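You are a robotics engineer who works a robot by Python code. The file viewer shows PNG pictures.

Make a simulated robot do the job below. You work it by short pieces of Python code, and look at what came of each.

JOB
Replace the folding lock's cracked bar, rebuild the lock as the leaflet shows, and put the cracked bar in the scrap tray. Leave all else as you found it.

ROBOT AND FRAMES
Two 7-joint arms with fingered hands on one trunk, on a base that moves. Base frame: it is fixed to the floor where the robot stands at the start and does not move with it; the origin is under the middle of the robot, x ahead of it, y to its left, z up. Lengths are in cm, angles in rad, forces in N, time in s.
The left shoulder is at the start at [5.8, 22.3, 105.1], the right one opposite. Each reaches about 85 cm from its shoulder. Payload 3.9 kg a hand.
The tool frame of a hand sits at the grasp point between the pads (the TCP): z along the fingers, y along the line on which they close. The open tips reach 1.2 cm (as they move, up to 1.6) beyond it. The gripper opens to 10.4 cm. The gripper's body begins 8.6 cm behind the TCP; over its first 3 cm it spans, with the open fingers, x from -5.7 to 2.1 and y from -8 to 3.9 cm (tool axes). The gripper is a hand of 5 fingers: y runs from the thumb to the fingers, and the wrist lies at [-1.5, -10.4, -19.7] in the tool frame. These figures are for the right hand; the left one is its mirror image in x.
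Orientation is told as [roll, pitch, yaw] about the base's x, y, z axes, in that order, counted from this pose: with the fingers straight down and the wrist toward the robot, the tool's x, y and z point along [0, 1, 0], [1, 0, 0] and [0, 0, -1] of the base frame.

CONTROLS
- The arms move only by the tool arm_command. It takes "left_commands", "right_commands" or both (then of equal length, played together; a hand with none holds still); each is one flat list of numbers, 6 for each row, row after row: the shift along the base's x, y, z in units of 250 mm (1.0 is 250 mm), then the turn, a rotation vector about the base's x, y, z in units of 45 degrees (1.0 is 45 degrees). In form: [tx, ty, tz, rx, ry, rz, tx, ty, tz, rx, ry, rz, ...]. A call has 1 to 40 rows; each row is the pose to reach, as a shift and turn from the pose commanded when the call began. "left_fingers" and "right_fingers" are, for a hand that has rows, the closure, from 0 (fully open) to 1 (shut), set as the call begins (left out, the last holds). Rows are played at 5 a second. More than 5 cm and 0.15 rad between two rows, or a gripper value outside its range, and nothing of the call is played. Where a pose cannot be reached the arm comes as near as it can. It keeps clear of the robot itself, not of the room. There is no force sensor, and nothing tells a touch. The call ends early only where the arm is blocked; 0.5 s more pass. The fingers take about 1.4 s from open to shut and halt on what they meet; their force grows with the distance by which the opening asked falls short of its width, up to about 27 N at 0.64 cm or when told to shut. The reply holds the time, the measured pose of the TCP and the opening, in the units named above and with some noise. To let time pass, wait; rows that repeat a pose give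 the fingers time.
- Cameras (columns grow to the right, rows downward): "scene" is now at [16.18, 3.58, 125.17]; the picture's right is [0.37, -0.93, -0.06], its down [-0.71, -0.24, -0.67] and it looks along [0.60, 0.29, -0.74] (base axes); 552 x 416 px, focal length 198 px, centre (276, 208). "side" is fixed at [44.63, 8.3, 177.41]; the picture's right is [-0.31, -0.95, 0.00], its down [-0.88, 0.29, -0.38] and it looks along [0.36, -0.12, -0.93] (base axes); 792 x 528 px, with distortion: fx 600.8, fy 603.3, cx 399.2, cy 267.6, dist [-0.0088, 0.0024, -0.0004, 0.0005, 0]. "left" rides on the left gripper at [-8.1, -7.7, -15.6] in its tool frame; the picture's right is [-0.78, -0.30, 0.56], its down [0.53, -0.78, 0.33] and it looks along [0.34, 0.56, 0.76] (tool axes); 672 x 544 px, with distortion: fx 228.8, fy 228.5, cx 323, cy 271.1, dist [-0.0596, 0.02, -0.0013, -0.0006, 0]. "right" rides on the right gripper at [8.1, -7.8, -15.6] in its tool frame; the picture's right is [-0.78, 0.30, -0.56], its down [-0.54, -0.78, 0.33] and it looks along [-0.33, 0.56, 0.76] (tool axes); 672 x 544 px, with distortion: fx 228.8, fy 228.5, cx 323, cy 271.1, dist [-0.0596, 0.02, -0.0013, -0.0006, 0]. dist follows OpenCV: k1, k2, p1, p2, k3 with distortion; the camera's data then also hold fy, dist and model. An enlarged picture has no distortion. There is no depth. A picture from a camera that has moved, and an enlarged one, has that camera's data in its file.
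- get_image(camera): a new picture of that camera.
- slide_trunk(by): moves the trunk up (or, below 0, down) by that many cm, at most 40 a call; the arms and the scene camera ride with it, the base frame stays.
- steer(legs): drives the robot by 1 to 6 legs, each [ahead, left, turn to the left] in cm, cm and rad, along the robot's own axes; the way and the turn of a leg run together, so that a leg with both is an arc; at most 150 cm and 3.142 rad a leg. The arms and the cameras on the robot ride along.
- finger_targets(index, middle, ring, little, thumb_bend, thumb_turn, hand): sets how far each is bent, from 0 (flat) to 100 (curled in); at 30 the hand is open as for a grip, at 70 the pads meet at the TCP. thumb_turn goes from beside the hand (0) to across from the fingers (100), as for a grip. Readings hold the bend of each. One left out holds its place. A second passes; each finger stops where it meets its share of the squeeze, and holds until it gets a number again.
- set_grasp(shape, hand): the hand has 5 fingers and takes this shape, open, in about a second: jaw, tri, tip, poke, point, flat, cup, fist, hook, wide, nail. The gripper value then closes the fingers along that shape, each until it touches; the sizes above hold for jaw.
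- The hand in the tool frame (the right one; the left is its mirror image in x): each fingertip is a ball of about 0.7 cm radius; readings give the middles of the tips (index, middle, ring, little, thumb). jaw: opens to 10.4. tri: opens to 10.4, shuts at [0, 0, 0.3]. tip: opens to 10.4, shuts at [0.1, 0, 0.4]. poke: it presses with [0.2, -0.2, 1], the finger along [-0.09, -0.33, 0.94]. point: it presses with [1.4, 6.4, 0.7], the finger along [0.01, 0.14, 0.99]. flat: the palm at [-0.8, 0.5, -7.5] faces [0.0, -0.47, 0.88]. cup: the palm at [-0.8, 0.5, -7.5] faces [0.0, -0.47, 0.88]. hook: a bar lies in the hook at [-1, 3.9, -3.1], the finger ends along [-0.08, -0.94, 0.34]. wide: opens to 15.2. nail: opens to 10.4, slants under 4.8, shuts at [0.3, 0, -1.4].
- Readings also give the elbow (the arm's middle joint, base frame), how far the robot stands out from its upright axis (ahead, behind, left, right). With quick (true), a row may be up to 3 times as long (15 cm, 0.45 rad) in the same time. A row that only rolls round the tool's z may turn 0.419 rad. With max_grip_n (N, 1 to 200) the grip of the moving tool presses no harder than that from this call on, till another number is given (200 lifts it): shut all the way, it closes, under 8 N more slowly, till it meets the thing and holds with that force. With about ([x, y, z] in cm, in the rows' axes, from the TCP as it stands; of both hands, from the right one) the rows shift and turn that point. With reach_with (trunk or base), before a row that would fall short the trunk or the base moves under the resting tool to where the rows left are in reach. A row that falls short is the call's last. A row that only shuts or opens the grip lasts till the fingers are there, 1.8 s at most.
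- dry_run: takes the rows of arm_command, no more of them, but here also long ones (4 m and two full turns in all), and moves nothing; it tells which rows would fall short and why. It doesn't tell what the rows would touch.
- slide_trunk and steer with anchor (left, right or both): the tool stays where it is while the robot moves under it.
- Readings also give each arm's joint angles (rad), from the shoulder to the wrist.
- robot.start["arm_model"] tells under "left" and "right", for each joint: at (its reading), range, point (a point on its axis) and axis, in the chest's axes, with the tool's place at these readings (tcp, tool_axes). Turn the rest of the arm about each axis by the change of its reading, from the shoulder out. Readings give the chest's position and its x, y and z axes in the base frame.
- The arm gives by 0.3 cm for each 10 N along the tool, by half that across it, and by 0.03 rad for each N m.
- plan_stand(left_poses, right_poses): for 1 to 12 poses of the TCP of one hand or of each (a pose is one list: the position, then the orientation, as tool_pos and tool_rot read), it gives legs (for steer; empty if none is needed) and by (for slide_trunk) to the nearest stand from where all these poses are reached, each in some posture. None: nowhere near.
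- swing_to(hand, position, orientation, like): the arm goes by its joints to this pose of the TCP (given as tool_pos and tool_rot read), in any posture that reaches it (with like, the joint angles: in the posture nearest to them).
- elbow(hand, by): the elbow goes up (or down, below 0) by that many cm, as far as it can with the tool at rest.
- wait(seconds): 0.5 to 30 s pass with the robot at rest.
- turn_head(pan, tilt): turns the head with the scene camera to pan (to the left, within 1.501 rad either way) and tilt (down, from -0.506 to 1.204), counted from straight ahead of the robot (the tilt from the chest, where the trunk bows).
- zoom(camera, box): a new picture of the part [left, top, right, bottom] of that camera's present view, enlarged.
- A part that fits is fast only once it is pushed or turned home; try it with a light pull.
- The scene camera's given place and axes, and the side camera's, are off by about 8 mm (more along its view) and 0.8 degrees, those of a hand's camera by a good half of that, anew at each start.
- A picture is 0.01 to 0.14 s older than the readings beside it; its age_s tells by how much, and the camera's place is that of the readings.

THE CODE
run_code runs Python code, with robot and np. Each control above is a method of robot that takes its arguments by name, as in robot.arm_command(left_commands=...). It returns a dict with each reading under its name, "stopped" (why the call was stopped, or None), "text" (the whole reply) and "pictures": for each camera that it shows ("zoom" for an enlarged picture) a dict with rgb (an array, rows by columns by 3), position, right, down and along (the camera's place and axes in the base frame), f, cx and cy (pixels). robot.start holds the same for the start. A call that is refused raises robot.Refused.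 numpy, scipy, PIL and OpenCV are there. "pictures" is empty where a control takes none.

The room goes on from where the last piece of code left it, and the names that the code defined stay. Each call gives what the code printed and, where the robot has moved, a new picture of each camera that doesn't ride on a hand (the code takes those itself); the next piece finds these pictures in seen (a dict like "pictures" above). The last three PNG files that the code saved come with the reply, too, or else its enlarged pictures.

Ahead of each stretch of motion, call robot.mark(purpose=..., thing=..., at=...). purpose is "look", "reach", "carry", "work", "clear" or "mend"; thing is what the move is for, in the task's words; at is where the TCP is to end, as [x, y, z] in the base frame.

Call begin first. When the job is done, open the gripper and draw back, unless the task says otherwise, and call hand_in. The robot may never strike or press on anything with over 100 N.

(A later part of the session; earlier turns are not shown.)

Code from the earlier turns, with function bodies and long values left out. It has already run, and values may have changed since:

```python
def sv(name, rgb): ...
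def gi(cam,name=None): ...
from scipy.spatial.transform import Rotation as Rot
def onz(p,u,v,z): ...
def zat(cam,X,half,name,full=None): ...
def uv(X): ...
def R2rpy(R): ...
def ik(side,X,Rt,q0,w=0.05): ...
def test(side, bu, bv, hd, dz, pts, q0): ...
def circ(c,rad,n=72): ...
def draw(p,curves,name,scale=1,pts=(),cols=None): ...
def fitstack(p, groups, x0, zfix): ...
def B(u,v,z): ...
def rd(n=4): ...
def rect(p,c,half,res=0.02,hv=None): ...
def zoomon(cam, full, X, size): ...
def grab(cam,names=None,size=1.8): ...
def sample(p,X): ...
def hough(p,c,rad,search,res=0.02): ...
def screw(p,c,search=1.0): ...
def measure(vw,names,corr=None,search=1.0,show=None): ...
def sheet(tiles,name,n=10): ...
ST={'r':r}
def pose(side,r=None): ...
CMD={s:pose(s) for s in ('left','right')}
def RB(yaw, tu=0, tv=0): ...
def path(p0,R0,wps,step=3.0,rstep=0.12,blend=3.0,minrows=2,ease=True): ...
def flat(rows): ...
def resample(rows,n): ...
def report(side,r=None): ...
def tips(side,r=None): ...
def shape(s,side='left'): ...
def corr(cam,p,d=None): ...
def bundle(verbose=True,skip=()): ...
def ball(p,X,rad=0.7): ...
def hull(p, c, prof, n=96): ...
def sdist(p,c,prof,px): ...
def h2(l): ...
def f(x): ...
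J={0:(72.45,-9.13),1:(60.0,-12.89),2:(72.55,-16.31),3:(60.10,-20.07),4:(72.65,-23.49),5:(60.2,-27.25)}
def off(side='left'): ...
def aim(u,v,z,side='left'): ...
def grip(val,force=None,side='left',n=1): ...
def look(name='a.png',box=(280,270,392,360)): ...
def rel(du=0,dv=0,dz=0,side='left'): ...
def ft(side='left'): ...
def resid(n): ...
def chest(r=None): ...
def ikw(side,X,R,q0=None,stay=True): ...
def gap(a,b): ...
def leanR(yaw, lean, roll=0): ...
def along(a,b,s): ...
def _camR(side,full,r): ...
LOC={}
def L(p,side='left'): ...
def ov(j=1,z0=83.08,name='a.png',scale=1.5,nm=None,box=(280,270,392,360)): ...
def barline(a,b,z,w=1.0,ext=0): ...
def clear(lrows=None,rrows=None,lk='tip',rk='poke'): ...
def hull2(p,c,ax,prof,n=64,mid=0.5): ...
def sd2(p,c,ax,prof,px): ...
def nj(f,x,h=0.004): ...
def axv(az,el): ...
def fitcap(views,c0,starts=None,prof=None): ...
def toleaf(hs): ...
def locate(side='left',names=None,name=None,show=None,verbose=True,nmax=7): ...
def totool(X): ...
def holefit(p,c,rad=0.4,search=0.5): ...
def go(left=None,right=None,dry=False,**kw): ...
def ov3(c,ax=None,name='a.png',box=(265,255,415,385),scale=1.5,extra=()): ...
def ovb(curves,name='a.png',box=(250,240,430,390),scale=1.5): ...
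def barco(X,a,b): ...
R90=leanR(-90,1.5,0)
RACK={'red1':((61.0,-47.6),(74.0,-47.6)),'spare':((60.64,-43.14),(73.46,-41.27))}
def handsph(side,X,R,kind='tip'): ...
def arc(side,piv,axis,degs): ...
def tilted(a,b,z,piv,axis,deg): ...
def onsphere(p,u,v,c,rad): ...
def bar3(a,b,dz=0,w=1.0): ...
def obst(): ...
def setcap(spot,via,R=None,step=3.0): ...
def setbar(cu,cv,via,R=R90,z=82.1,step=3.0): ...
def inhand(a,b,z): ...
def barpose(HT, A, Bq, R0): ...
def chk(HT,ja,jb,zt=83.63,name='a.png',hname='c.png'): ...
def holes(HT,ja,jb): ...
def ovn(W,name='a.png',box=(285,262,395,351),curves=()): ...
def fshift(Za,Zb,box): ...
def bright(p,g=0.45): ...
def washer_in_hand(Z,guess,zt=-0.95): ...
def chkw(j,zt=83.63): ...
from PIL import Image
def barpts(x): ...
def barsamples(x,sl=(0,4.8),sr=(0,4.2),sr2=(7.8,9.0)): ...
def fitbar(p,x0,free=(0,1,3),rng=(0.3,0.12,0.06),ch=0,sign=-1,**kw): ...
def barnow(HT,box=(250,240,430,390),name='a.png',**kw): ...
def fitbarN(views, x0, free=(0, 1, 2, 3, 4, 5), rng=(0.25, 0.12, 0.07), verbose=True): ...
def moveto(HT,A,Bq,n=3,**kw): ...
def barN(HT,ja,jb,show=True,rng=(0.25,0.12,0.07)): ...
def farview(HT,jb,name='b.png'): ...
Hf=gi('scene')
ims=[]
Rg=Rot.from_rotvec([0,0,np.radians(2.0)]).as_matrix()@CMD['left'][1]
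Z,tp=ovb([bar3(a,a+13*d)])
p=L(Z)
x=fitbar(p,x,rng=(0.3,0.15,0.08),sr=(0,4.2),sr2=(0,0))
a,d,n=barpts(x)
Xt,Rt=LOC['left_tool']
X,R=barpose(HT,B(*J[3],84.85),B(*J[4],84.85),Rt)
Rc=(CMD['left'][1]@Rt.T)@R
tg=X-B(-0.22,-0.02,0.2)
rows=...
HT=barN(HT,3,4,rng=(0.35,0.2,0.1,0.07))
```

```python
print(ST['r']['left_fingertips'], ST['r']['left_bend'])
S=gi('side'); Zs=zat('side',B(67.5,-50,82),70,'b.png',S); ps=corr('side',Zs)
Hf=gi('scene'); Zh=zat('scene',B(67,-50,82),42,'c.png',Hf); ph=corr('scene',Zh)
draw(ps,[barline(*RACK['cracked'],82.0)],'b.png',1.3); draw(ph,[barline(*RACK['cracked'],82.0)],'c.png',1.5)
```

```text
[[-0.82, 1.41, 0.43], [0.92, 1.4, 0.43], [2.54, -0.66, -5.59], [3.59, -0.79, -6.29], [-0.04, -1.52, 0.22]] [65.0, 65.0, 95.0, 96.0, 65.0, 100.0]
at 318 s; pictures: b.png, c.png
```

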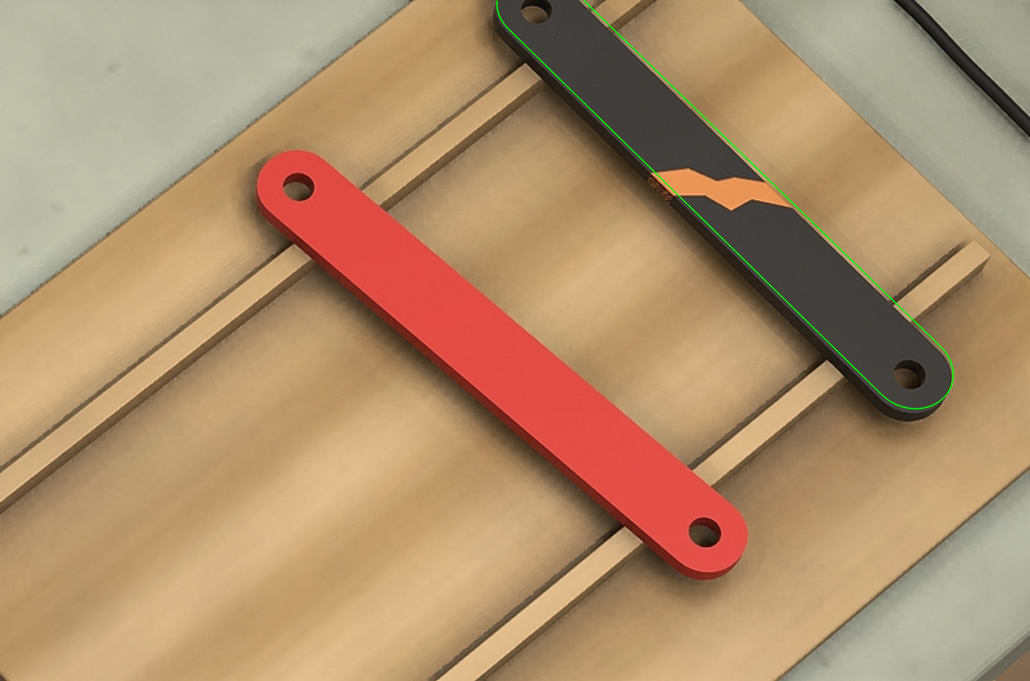

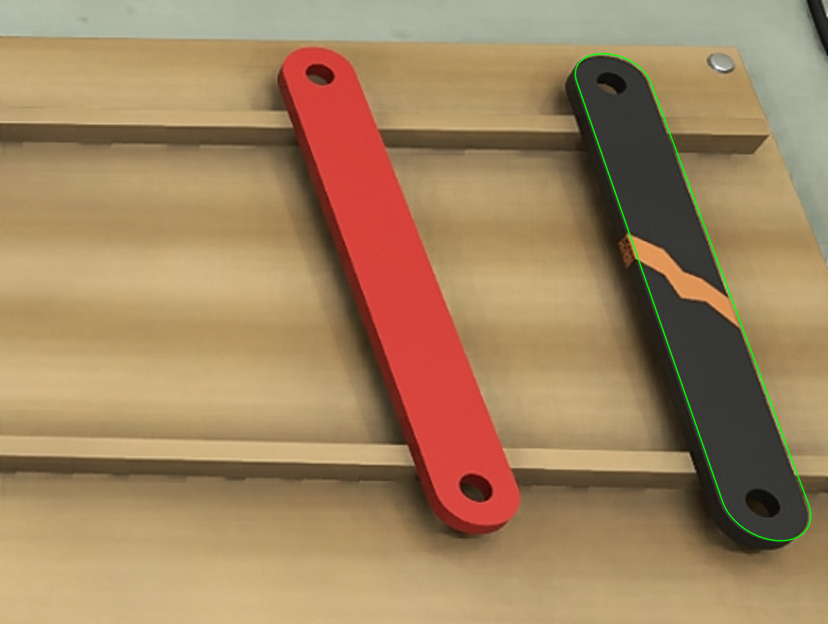

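```python
h=uv(onz(ps,704/1.3,532/1.3,82.0)); h2=uv(onz(ps,298/1.3,187/1.3,82.0)); print(h,h2)
KA=dict(sl=(0,13),sr=(0,13),sr2=(0,0))
x=fitbarN([(ps,KA,1),(ph,KA,0.7)],[h[0],h[1],82.0,np.arctan2(h2[1]-h[1],h2[0]-h[0]),0,0],free=(0,1,3))
a,d,n=barpts(x); RACK['red2']=(tuple(uv(a)[:2]),tuple(uv(a+13*d)[:2]))
Rg=leanR(-90+np.degrees(x[3]),1.5,0); print(np.degrees(Rot.from_matrix(R90@leanR(-90,1.5,0).T).as_rotvec()))
tg=a+6.35*d+np.array([0,0,1.35])-B(-0.2,0.0,0.1); print(uv(tg))
robot.mark(purpose='mend',thing='red bar 2, which slipped back onto the rack',at=[float(v) for v in a+6.35*d])
rows=path(*CMD['left'],[(rel(0,-0.5,4.0),),(tg+B(0,2.5,5.3),Rg),(tg+B(0,0,1.5),Rg),(tg,Rg)],step=3.2,blend=3.0)
go(left=rows,lf=0.74)
Z,tp=ovb([barline(*RACK['red2'],82.0),barline(*RACK['cracked'],82.0)])
print(barco(tp[[0,1,4]],*RACK['red2'])); print(ST['r']['left_bend'])
```

```text
[ 61.318 -50.616  82.   ] [ 74.214 -49.219  82.   ]
n [140, 138] rms 1.54 near [ 61.298 -50.638  82.   ] far [ 74.222 -49.233  82.   ] [6.21 0.   0.  ]
[0. 0. 0.]
[ 67.811 -49.952  83.25 ]
left t 321.4 uvz [ 67.726 -49.927  83.45 ] yaw -83.7 err [-0.085  0.025  0.2  ] [ 0.003 -0.002  0.001] w 2.57 stop None
locate ['rFL', 'rNR'] chi2 3.4 tool [ 67.688 -49.771  83.281] minus reading [-0.038  0.156 -0.169] minus cmd [-0.123  0.181  0.031]
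index [ 67.208 -51.785  82.937] middle [ 68.895 -51.749  82.925] thumb [ 67.44  -47.533  82.906]
[[ 5.752 -1.779 82.937]
 [ 7.432 -1.925 82.925]
 [ 6.442  2.423 82.906]]
[59.0, 59.0, 95.0, 96.0, 61.0, 100.0]
at 321 s; pictures: scene, side, a.png
```

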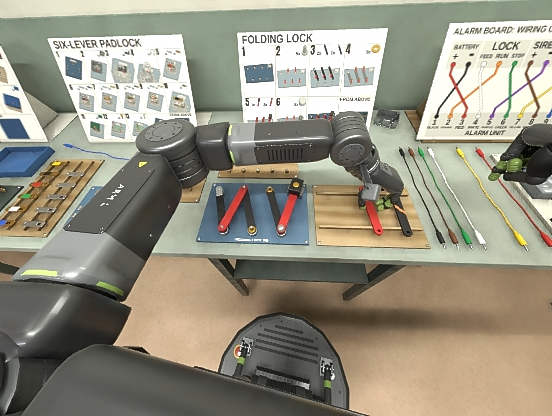

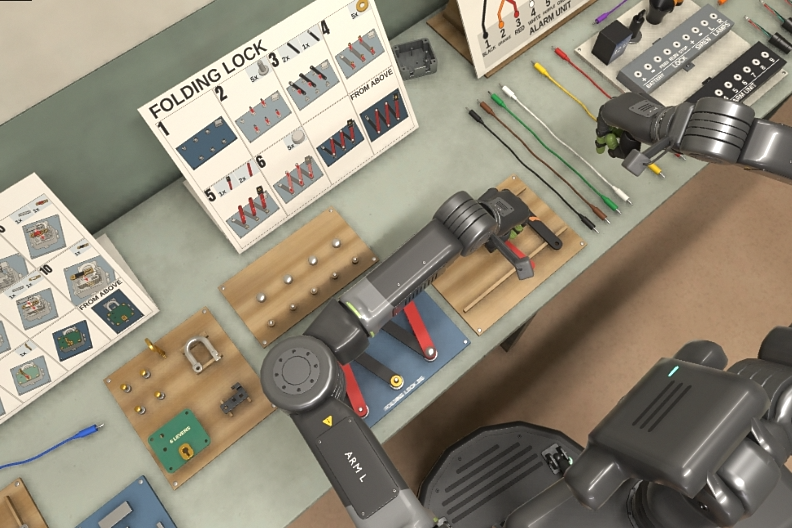

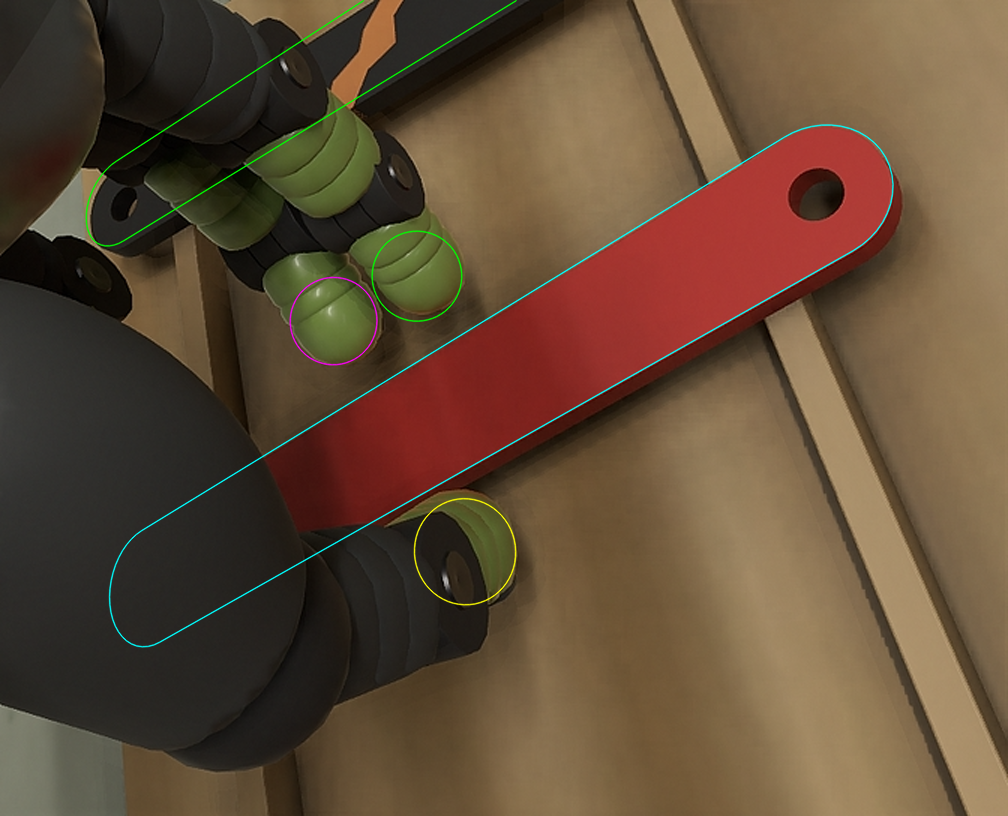

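```python
go(left=[(rel(-0.05,-0.17,-1.22),)],minrows=3)
Xt,Rt=locate()
go(left=[(rel(),)],minrows=3,lf=0.88,grip=6)
Z,tp=ovb([bar3(a,a+13*d)])
p=L(Z); x=fitbar(p,x,rng=(0.3,0.15,0.08),sr=(0,4.2),sr2=(0,0)); a,d,n=barpts(x); print(barco(tp[[0,1,4]],uv(a)[:2],uv(a+13*d)[:2])); print(ST['r']['left_bend'],ST['r']['left_fingertips'])
y=fitbar(p,x,free=(0,1,2,3,4,5),rng=(0.08,0.06),sr=(0,4.2),sr2=(7.9,8.9))
```

```text
left t 322.4 uvz [ 67.61  -50.257  82.15 ] yaw -83.7 err [-0.151 -0.135  0.12 ] [0.002 0.    0.001] w 2.57 stop None
locate ['rNR'] chi2 0.2 tool [ 67.548 -50.13   81.977] minus reading [-0.062  0.127 -0.173] minus cmd [-0.213 -0.008 -0.053]
left t 323.7 uvz [ 67.619 -50.261  82.18 ] yaw -83.7 err [-0.141 -0.139  0.15 ] [ 0.003 -0.002  0.001] w 1.83 stop None
locate ['rNR'] chi2 0.2 tool [ 67.558 -50.133  82.008] minus reading [-0.061  0.128 -0.172] minus cmd [-0.203 -0.011 -0.022]
index [ 66.934 -51.771  81.647] middle [ 68.596 -51.698  81.713] thumb [ 67.335 -48.557  81.656]
n 73 rms 0.65 x [ 61.324 -50.679  82.   ] [5.48 0.   0.  ]
[[ 5.48  -1.623 81.647]
 [ 7.141 -1.709 81.713]
 [ 6.186  1.538 81.656]]
[64.0, 63.0, 100.0, 100.0, 63.0, 100.0] [[-0.8, 1.55, 0.4], [0.86, 1.66, 0.34], [2.5, -0.69, -6.15], [3.48, -0.76, -6.68], [-0.05, -1.6, 0.31]]
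n 80 rms 0.47 x [ 61.35  -50.787  81.78 ] [ 5.25 -0.54 -0.73]
at 324 s; pictures: scene, side, a.png
```

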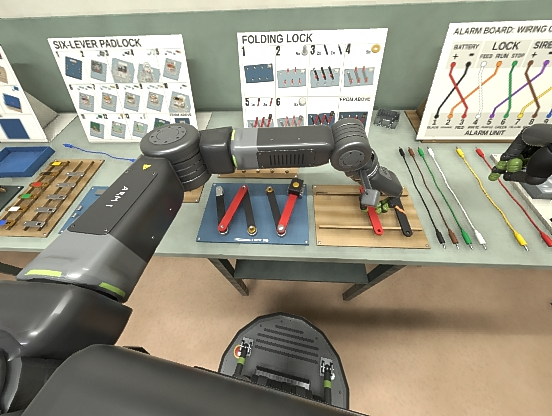

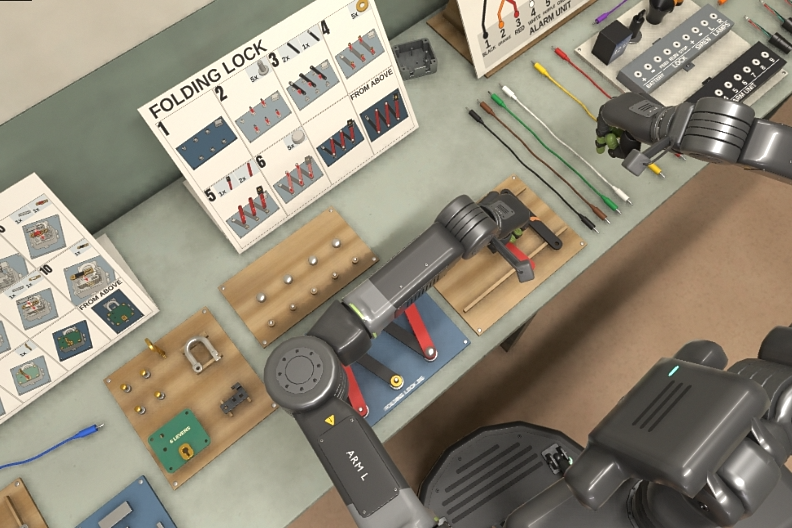

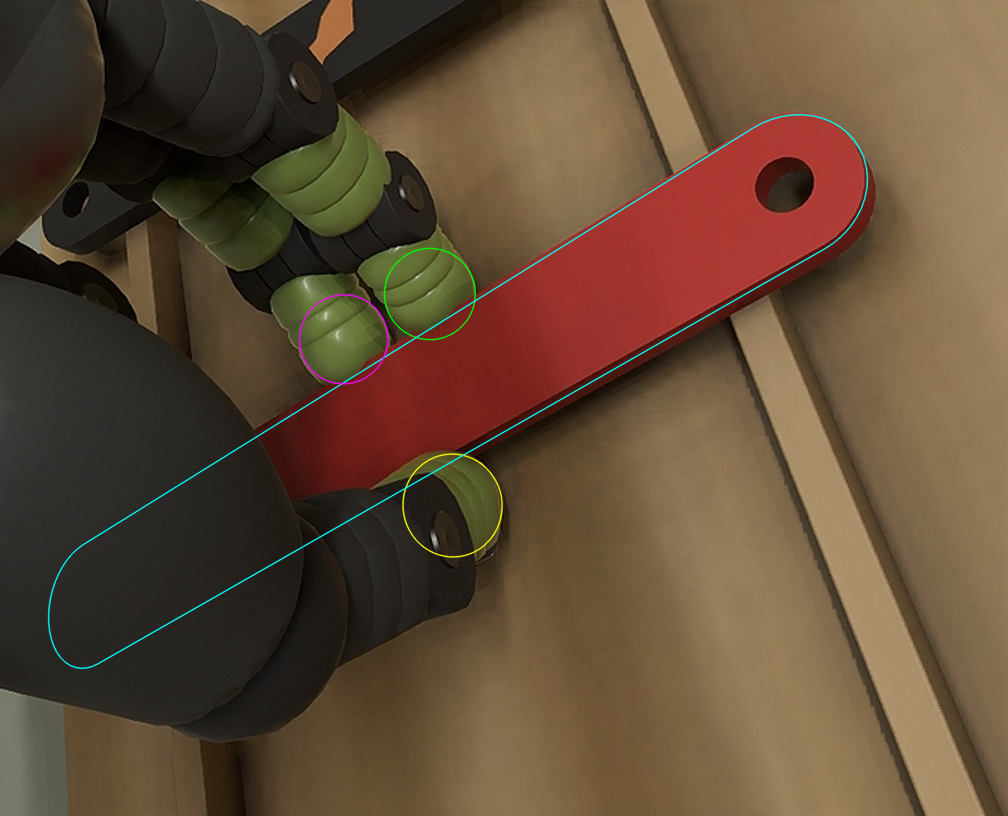

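```python
def inh(x):
    Xt,Rt=LOC['left_tool']; a,d,n=barpts(x); return [Rt.T@(a-Xt),Rt.T@(a+13*d-Xt)], Rt.T@n
H0,n0=inh(y); print(np.round(H0,2).tolist(),n0.round(3))
robot.mark(purpose='carry',thing='red bar 2 back onto its two pins',at=[float(v) for v in B(66.2,-21.75,83.2)])
go(left=[(rel(0,0,1.2),)],minrows=4)
x,y,Z=barnow(H0); H1,n1=inh(y); print(np.round(H1,2).tolist(),n1.round(3)); print(ST['r']['left_bend'],ST['r']['left_fingertips'])
```

```text
[[-6.24, -0.03, 0.21], [6.75, 0.19, 0.37]] [ 0.018 -1.    -0.013]
left t 324.8 uvz [ 67.714 -50.126  83.49 ] yaw -83.7 err [-0.047 -0.004  0.26 ] [ 0.003 -0.002  0.001] w 1.84 stop None
locate ['rNR'] chi2 0.2 tool [ 67.562 -50.231  83.254] minus reading [-0.152 -0.105 -0.236] minus cmd [-0.198 -0.109  0.024]
model [ 61.354 -50.879  83.021] [ 5.21 -0.49  0.  ]
n 82 rms 0.62 x [ 61.39  -51.024  83.021] [ 6.6  -0.49  0.  ]
n 82 rms 0.44 x [ 61.359 -50.916  83.235] [ 6.   -1.62  0.23]
[[-6.24, 0.01, 0.0], [6.75, 0.05, 0.41]] [ 0.004 -1.    -0.027]
[64.0, 63.0, 100.0, 100.0, 63.0, 100.0] [[-0.8, 1.55, 0.4], [0.86, 1.66, 0.34], [2.46, -0.47, -6.57], [3.73, -0.54, -7.08], [-0.05, -1.6, 0.31]]
at 325 s; pictures: scene, side, a.png
```

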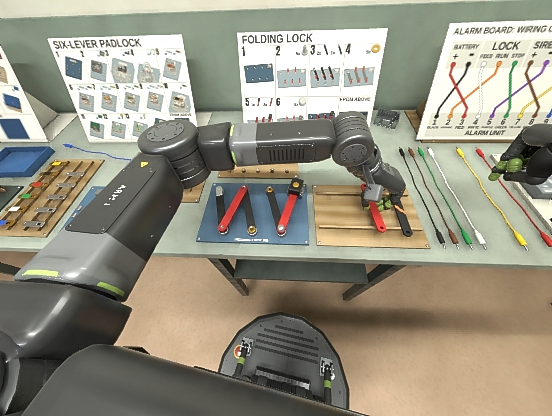

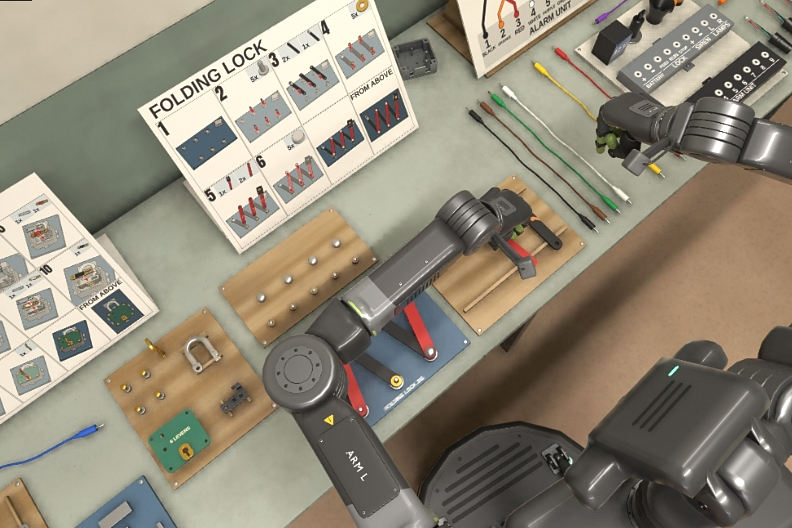

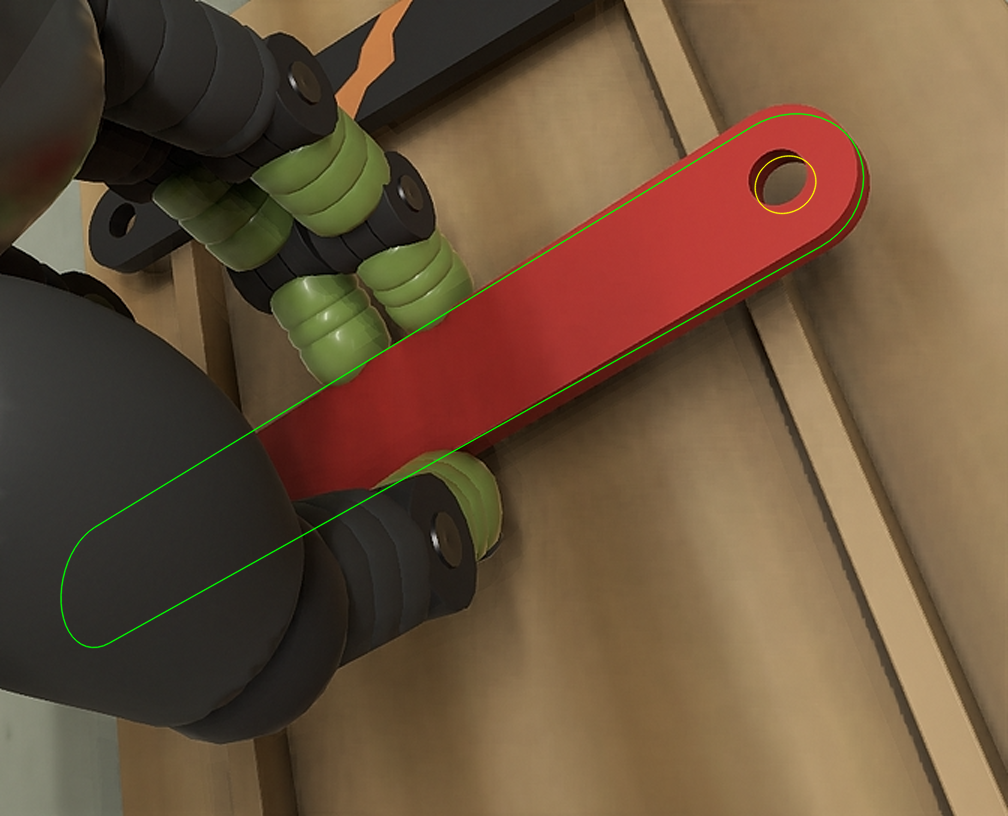

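```python
Xt,Rt=LOC['left_tool']; HT=H1
X,R=barpose(HT,B(*J[3],84.85),B(*J[4],84.85),Rt); Rc=(CMD['left'][1]@Rt.T)@R
tg=X-B(-0.15,0.0,0.15); print(uv(tg))
rows=path(*CMD['left'],[(rel(0,1.5,4.8),),(tg+B(0,-2.0,3.2),Rc),(tg+B(0,0,1.0),Rc),(tg,Rc)],step=2.2,blend=3.0)
P_=np.array([uv(CMD['left'][0]+r[:3]) for r in rows]); print(P_.round(2))
k=int(np.argmin(abs(P_[:,1]+42))); pk=CMD['left'][0]+rows[k,:3]; Rk=Rot.from_rotvec(rows[k,3:]).as_matrix()@CMD['left'][1]
go(left=[(rel(0,1.5,4.8),),(pk,Rk)],step=2.0)
x,y,Z=barnow(H1); H2,n2=inh(y); print(np.round(H2,2).tolist(),n2.round(3)); print(ST['r']['left_bend'],ST['r']['left_fingertips'])
```

```text
[ 66.28  -21.679  84.895]
[[ 67.76 -49.94  83.82]
 [ 67.76 -49.5   85.23]
 [ 67.74 -48.56  87.04]
 [ 67.65 -46.75  87.94]
 [ 67.53 -44.7   88.04]
 [ 67.41 -42.65  88.05]
 [ 67.28 -40.59  88.05]
 [ 67.16 -38.54  88.06]
 [ 67.04 -36.49  88.06]
 [ 66.92 -34.43  88.07]
 [ 66.8  -32.38  88.07]
 [ 66.67 -30.32  88.08]
 [ 66.55 -28.27  88.08]
 [ 66.43 -26.22  88.08]
 [ 66.32 -24.18  87.83]
 [ 66.28 -22.47  86.76]
 [ 66.28 -21.69  85.51]
 [ 66.28 -21.68  84.9 ]]
left t 326.9 uvz [ 67.037 -42.764  88.03 ] yaw -88.9 err [-0.369 -0.117 -0.016] [-0.     0.001 -0.   ] w 1.84 stop None
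locate ['sNR', 'rNL', 'sFR', 'rFL', 'bNR', 'rNR', 'bFR'] chi2 5.5 tool [ 67.043 -42.636  88.152] minus reading [0.005 0.128 0.122] minus cmd [-0.363  0.011  0.107]
model [ 60.803 -42.763  88.104] [ 0.85 -1.35  0.  ]
n 79 rms 0.56 x [ 60.809 -42.772  88.104] [ 0.96 -1.35  0.  ]
n 79 rms 0.51 x [ 60.806 -42.76   88.127] [ 0.36 -2.51 -0.18]
[[-6.24, 0.01, -0.02], [6.74, 0.15, 0.65]] [ 0.013 -1.    -0.024]
[64.0, 63.0, 100.0, 100.0, 63.0, 100.0] [[-0.8, 1.55, 0.4], [0.86, 1.66, 0.34], [2.46, -0.47, -6.57], [3.73, -0.54, -7.08], [-0.05, -1.6, 0.31]]
at 327 s; pictures: scene, side, a.png
```

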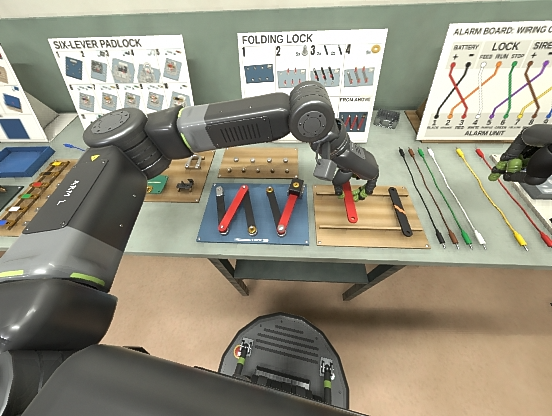

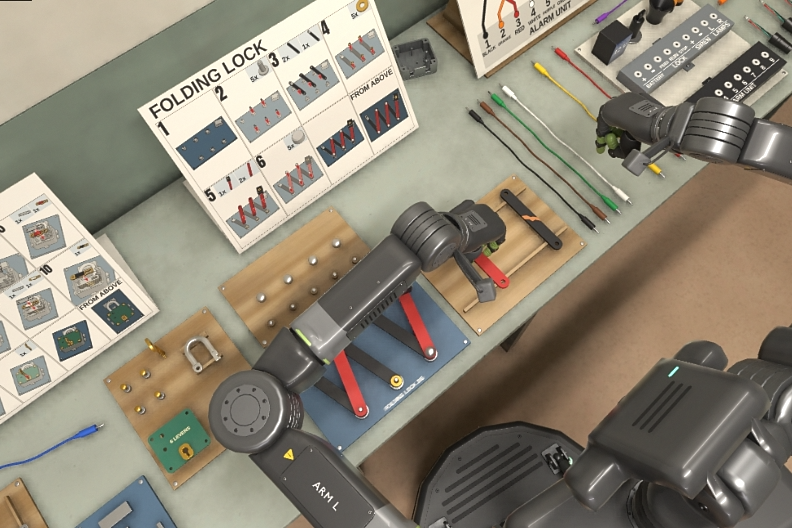

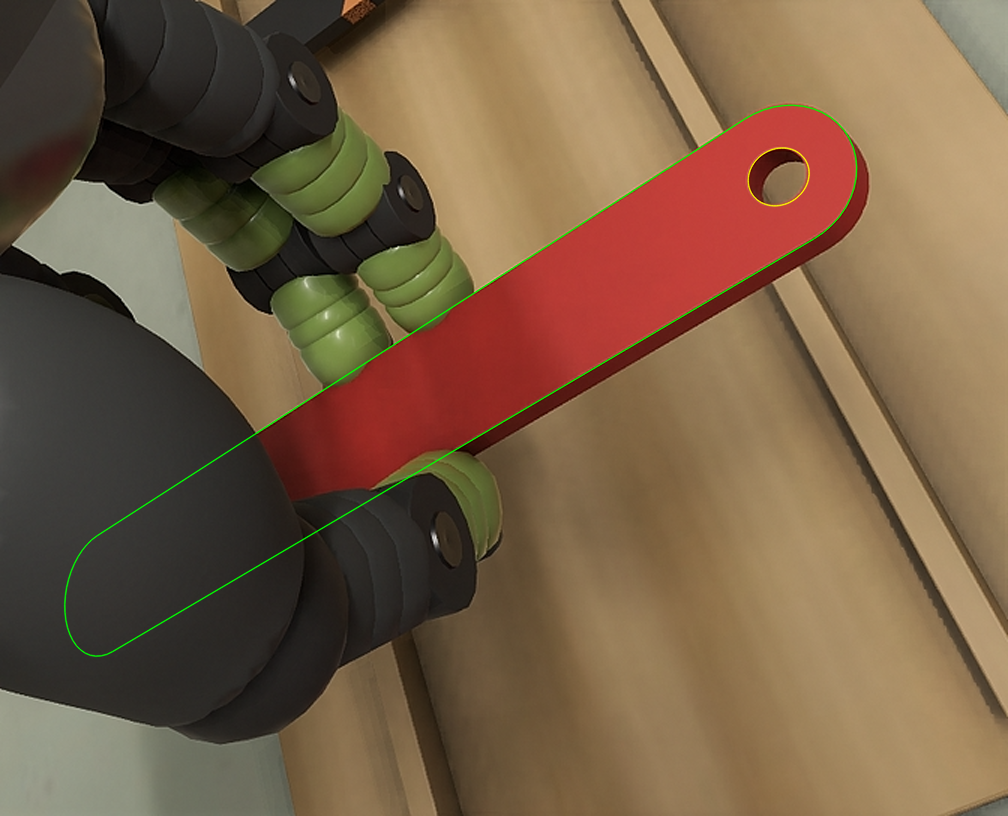

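```python
Xt,Rt=LOC['left_tool']; HT=[(H1[0]+H2[0])/2,(H1[1]+H2[1])/2]
X,R=barpose(HT,B(*J[3],84.65),B(*J[4],84.65),Rt); Rc=(CMD['left'][1]@Rt.T)@R
tg=X-B(-0.15,0.0,0.12); print(uv(tg))
go(left=[(tg+B(0,-2.0,3.3),Rc),(tg+B(0,0,1.0),Rc),(tg,Rc)],step=2.2,blend=3.0)
HT=barN(HT,3,4,rng=(0.3,0.15,0.07))
```

```text
[ 66.284 -21.653  84.777]
left t 329.9 uvz [ 66.141 -21.715  84.89 ] yaw -104.8 err [-0.143 -0.062  0.113] [ 0.001 -0.006  0.001] w 1.84 stop None
locate ['sNR', 'rNL'] chi2 0.3 tool [ 66.029 -21.512  84.828] minus reading [-0.112  0.203 -0.062] minus cmd [-0.255  0.141  0.051]
n [80, 72, 72] rms 1.12 near [ 59.973 -19.92   84.577] far [ 72.568 -23.127  84.865] [-14.29   1.27  -0.03]
errors [[-0.162, 0.111, 84.577], [-0.175, 0.328, 84.865]]
in hand [[-6.27, 0.0, -0.03], [6.73, -0.11, 0.26]] w 1.84
tips [[5.32, -1.35, 84.38], [6.89, -1.33, 84.51], [6.05, 1.76, 84.47]]
at 330 s; pictures: scene, side, a.png, b.png, c.png
```

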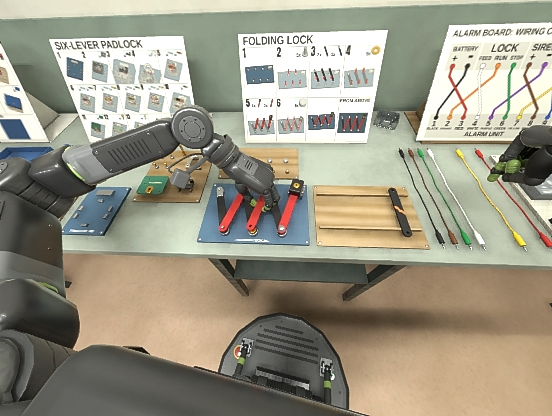

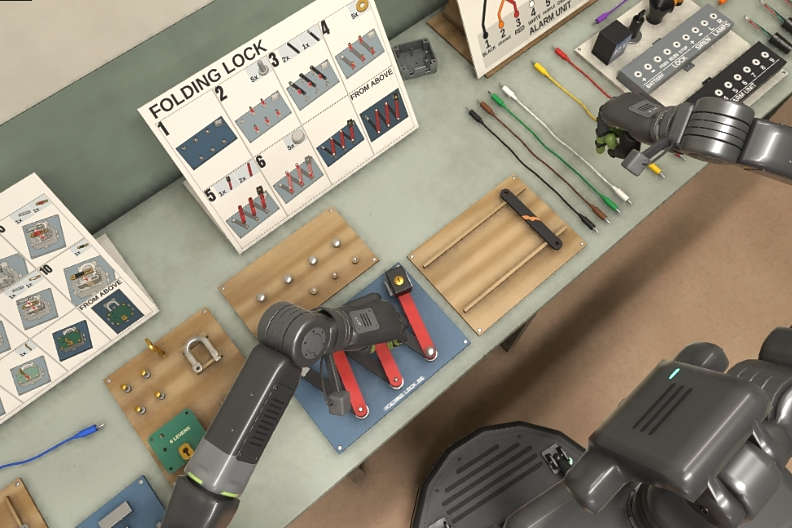

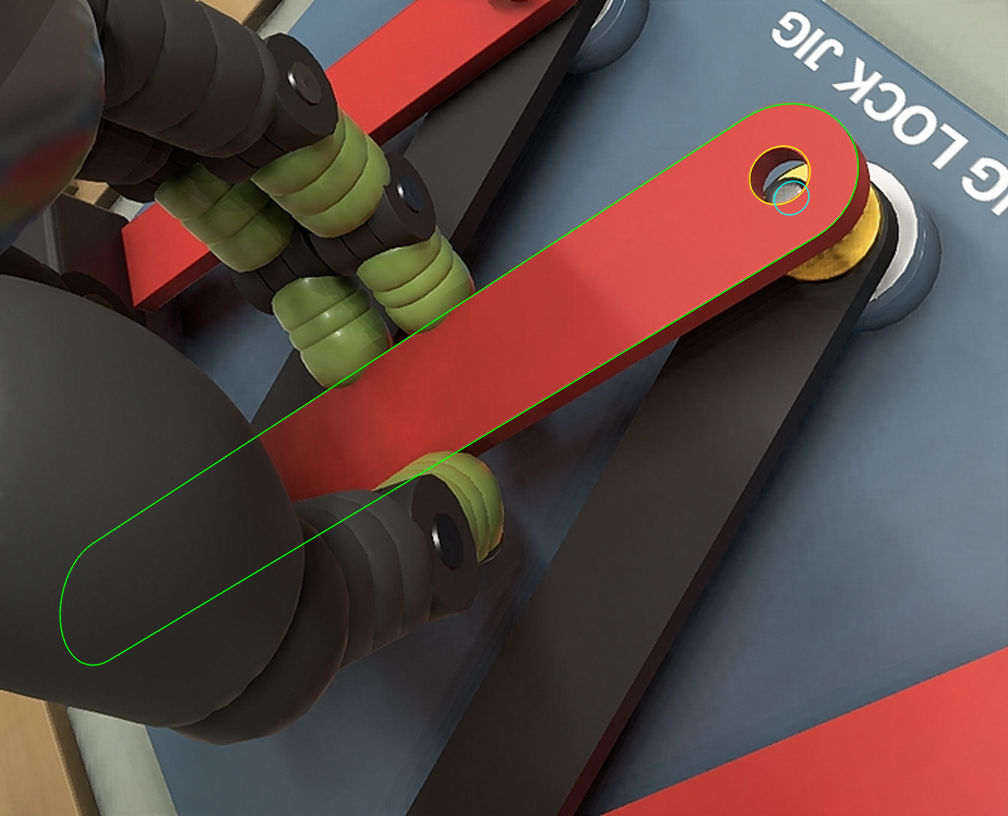

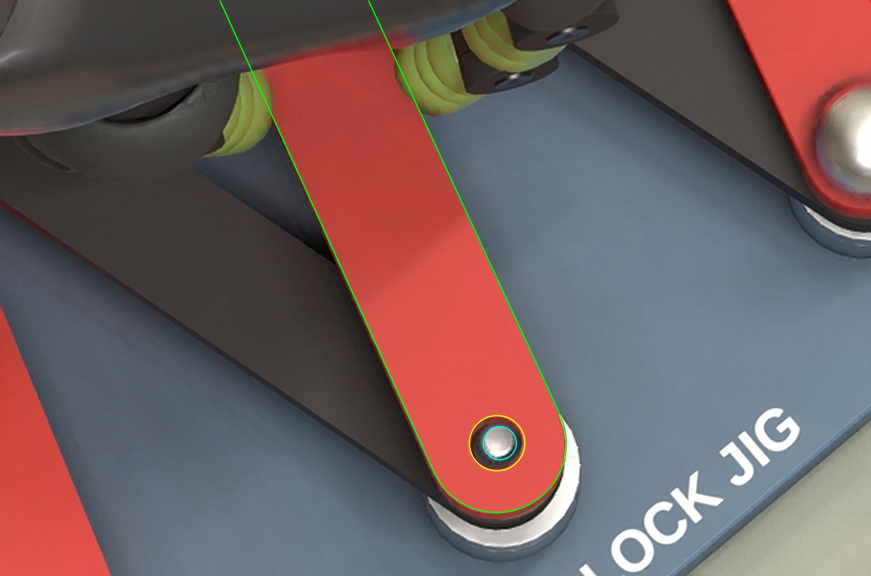

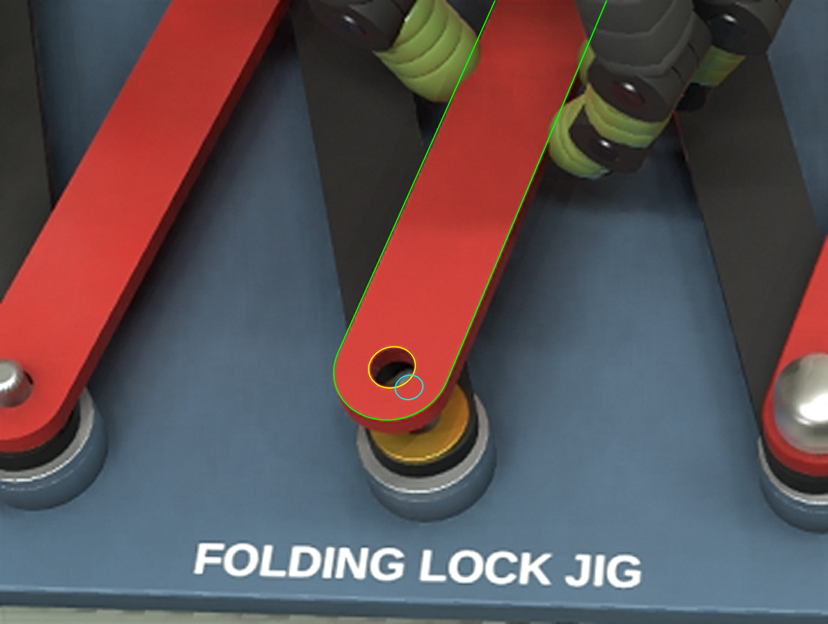

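```python
moveto(HT,B(*J[3],84.22),B(*J[4],84.25),3)
HT=barN(HT,3,4,rng=(0.2,0.1,0.07))
```

```text
shift [ 0.107 -0.253 -0.481] turn [-0.12  1.13 -0.96]
left t 330.8 uvz [ 66.212 -21.892  84.71 ] yaw -105.6 err [-0.179  0.014  0.414] [ 0.008 -0.005  0.003] w 1.84 stop None
locate ['sNR', 'rNL', 'rFR'] chi2 1.2 tool [ 66.083 -21.751  84.505] minus reading [-0.129  0.141 -0.205] minus cmd [-0.308  0.155  0.21 ]
n [80, 73, 72] rms 1.08 near [ 60.048 -20.086  84.358] far [ 72.601 -23.467  84.392] [-15.07   0.15   0.18]
errors [[-0.046, -0.029, 84.358], [-0.053, 0.01, 84.392]]
in hand [[-6.26, 0.0, -0.02], [6.73, -0.09, 0.29]] w 1.84
tips [[5.41, -1.56, 84.07], [6.98, -1.55, 84.17], [6.18, 1.54, 84.16]]
at 331 s; pictures: scene, side, a.png, b.png, c.png
```

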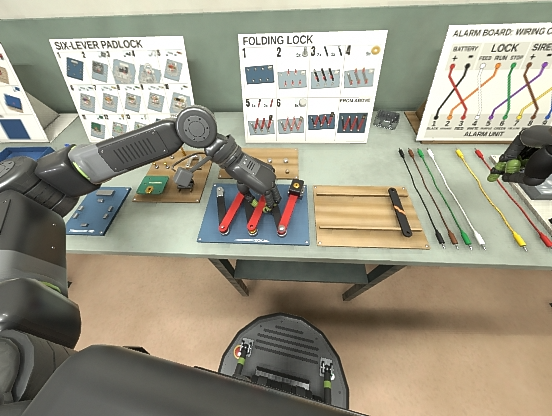

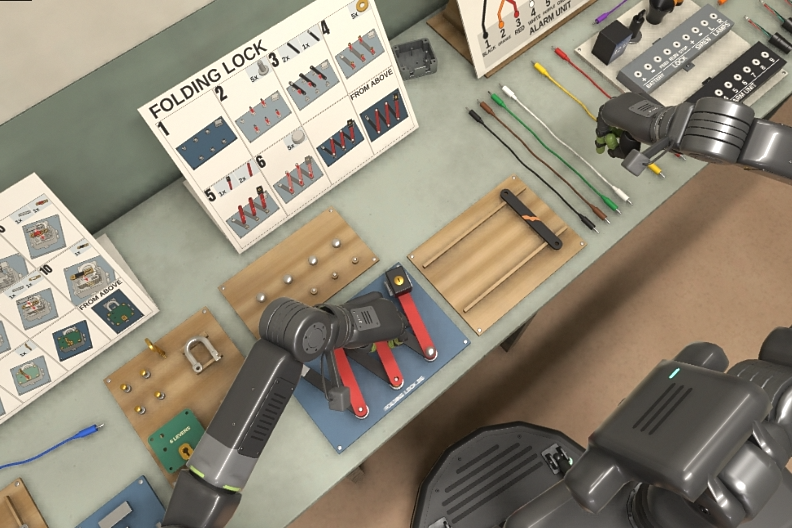

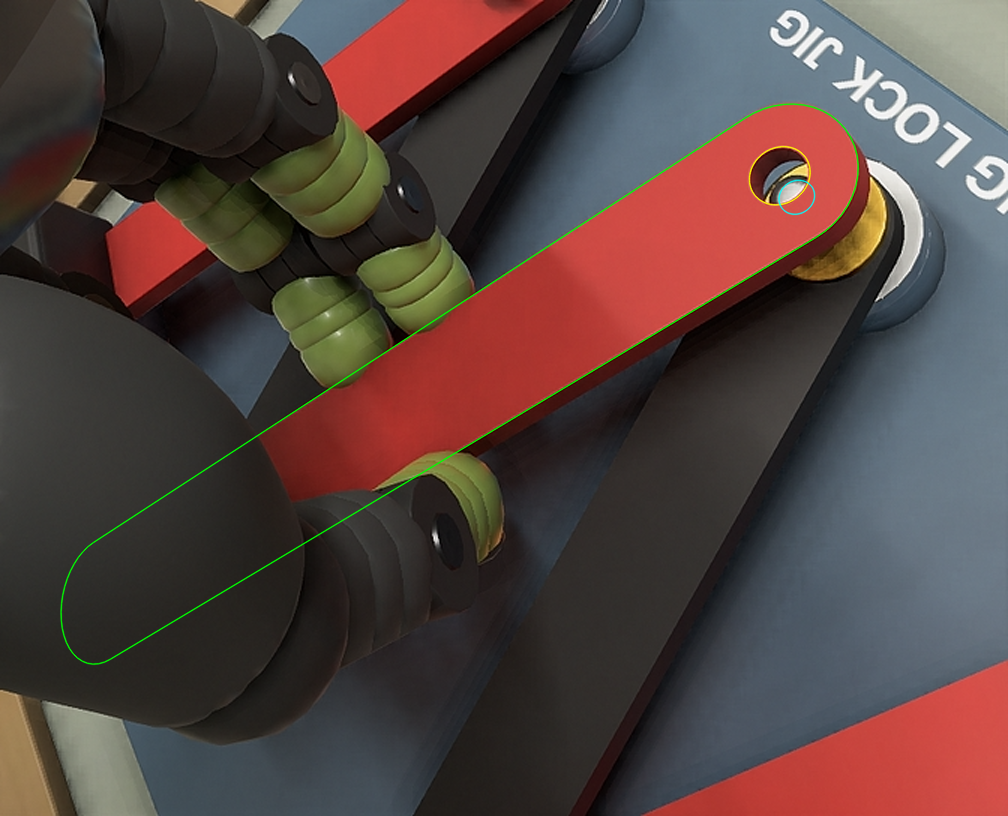

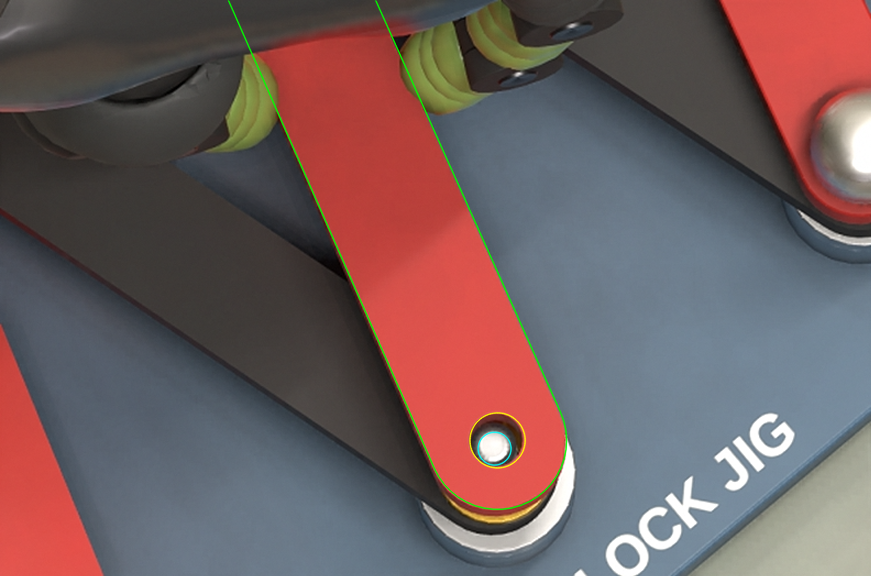

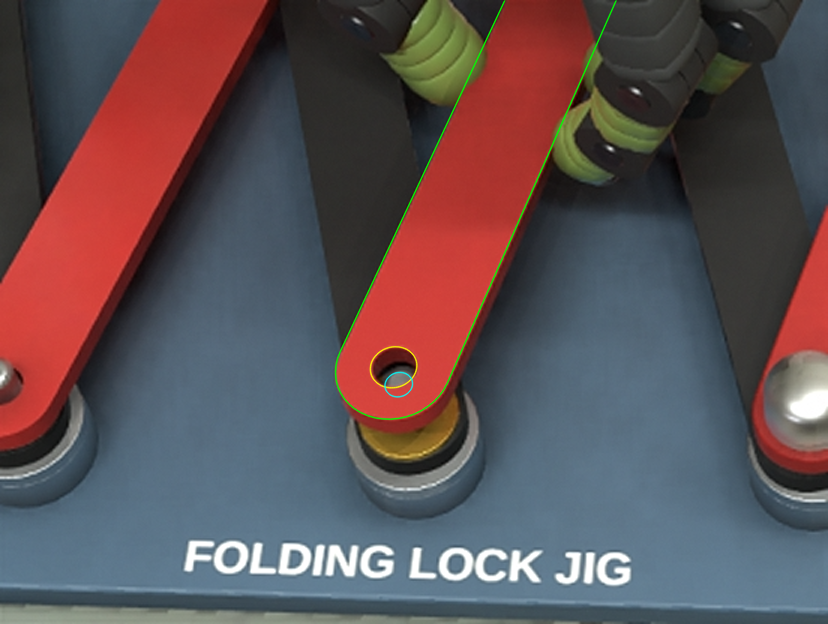

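```python
go(left=[(rel(0.04,0,-0.62),)],minrows=4)
HT=barN(HT,3,4,rng=(0.2,0.1,0.07))
```

```text
left t 331.9 uvz [ 66.401 -21.986  83.79 ] yaw -105.5 err [-0.03  -0.08   0.114] [ 0.008 -0.005  0.005] w 1.84 stop None
locate ['sNR', 'rNL'] chi2 0.4 tool [ 66.213 -21.919  83.759] minus reading [-0.188  0.068 -0.031] minus cmd [-0.218 -0.013  0.083]
n [80, 74, 71] rms 1.2 near [ 60.171 -20.185  83.776] far [ 72.727 -23.552  83.716] [-15.01  -0.27   0.99]
errors [[0.098, -0.092, 83.776], [0.09, -0.04, 83.716]]
in hand [[-6.28, -0.05, -0.19], [6.71, -0.17, 0.22]] w 1.84
tips [[5.58, -1.68, 83.32], [7.15, -1.68, 83.42], [6.35, 1.42, 83.41]]
at 332 s; pictures: scene, side, a.png, b.png, c.png
```

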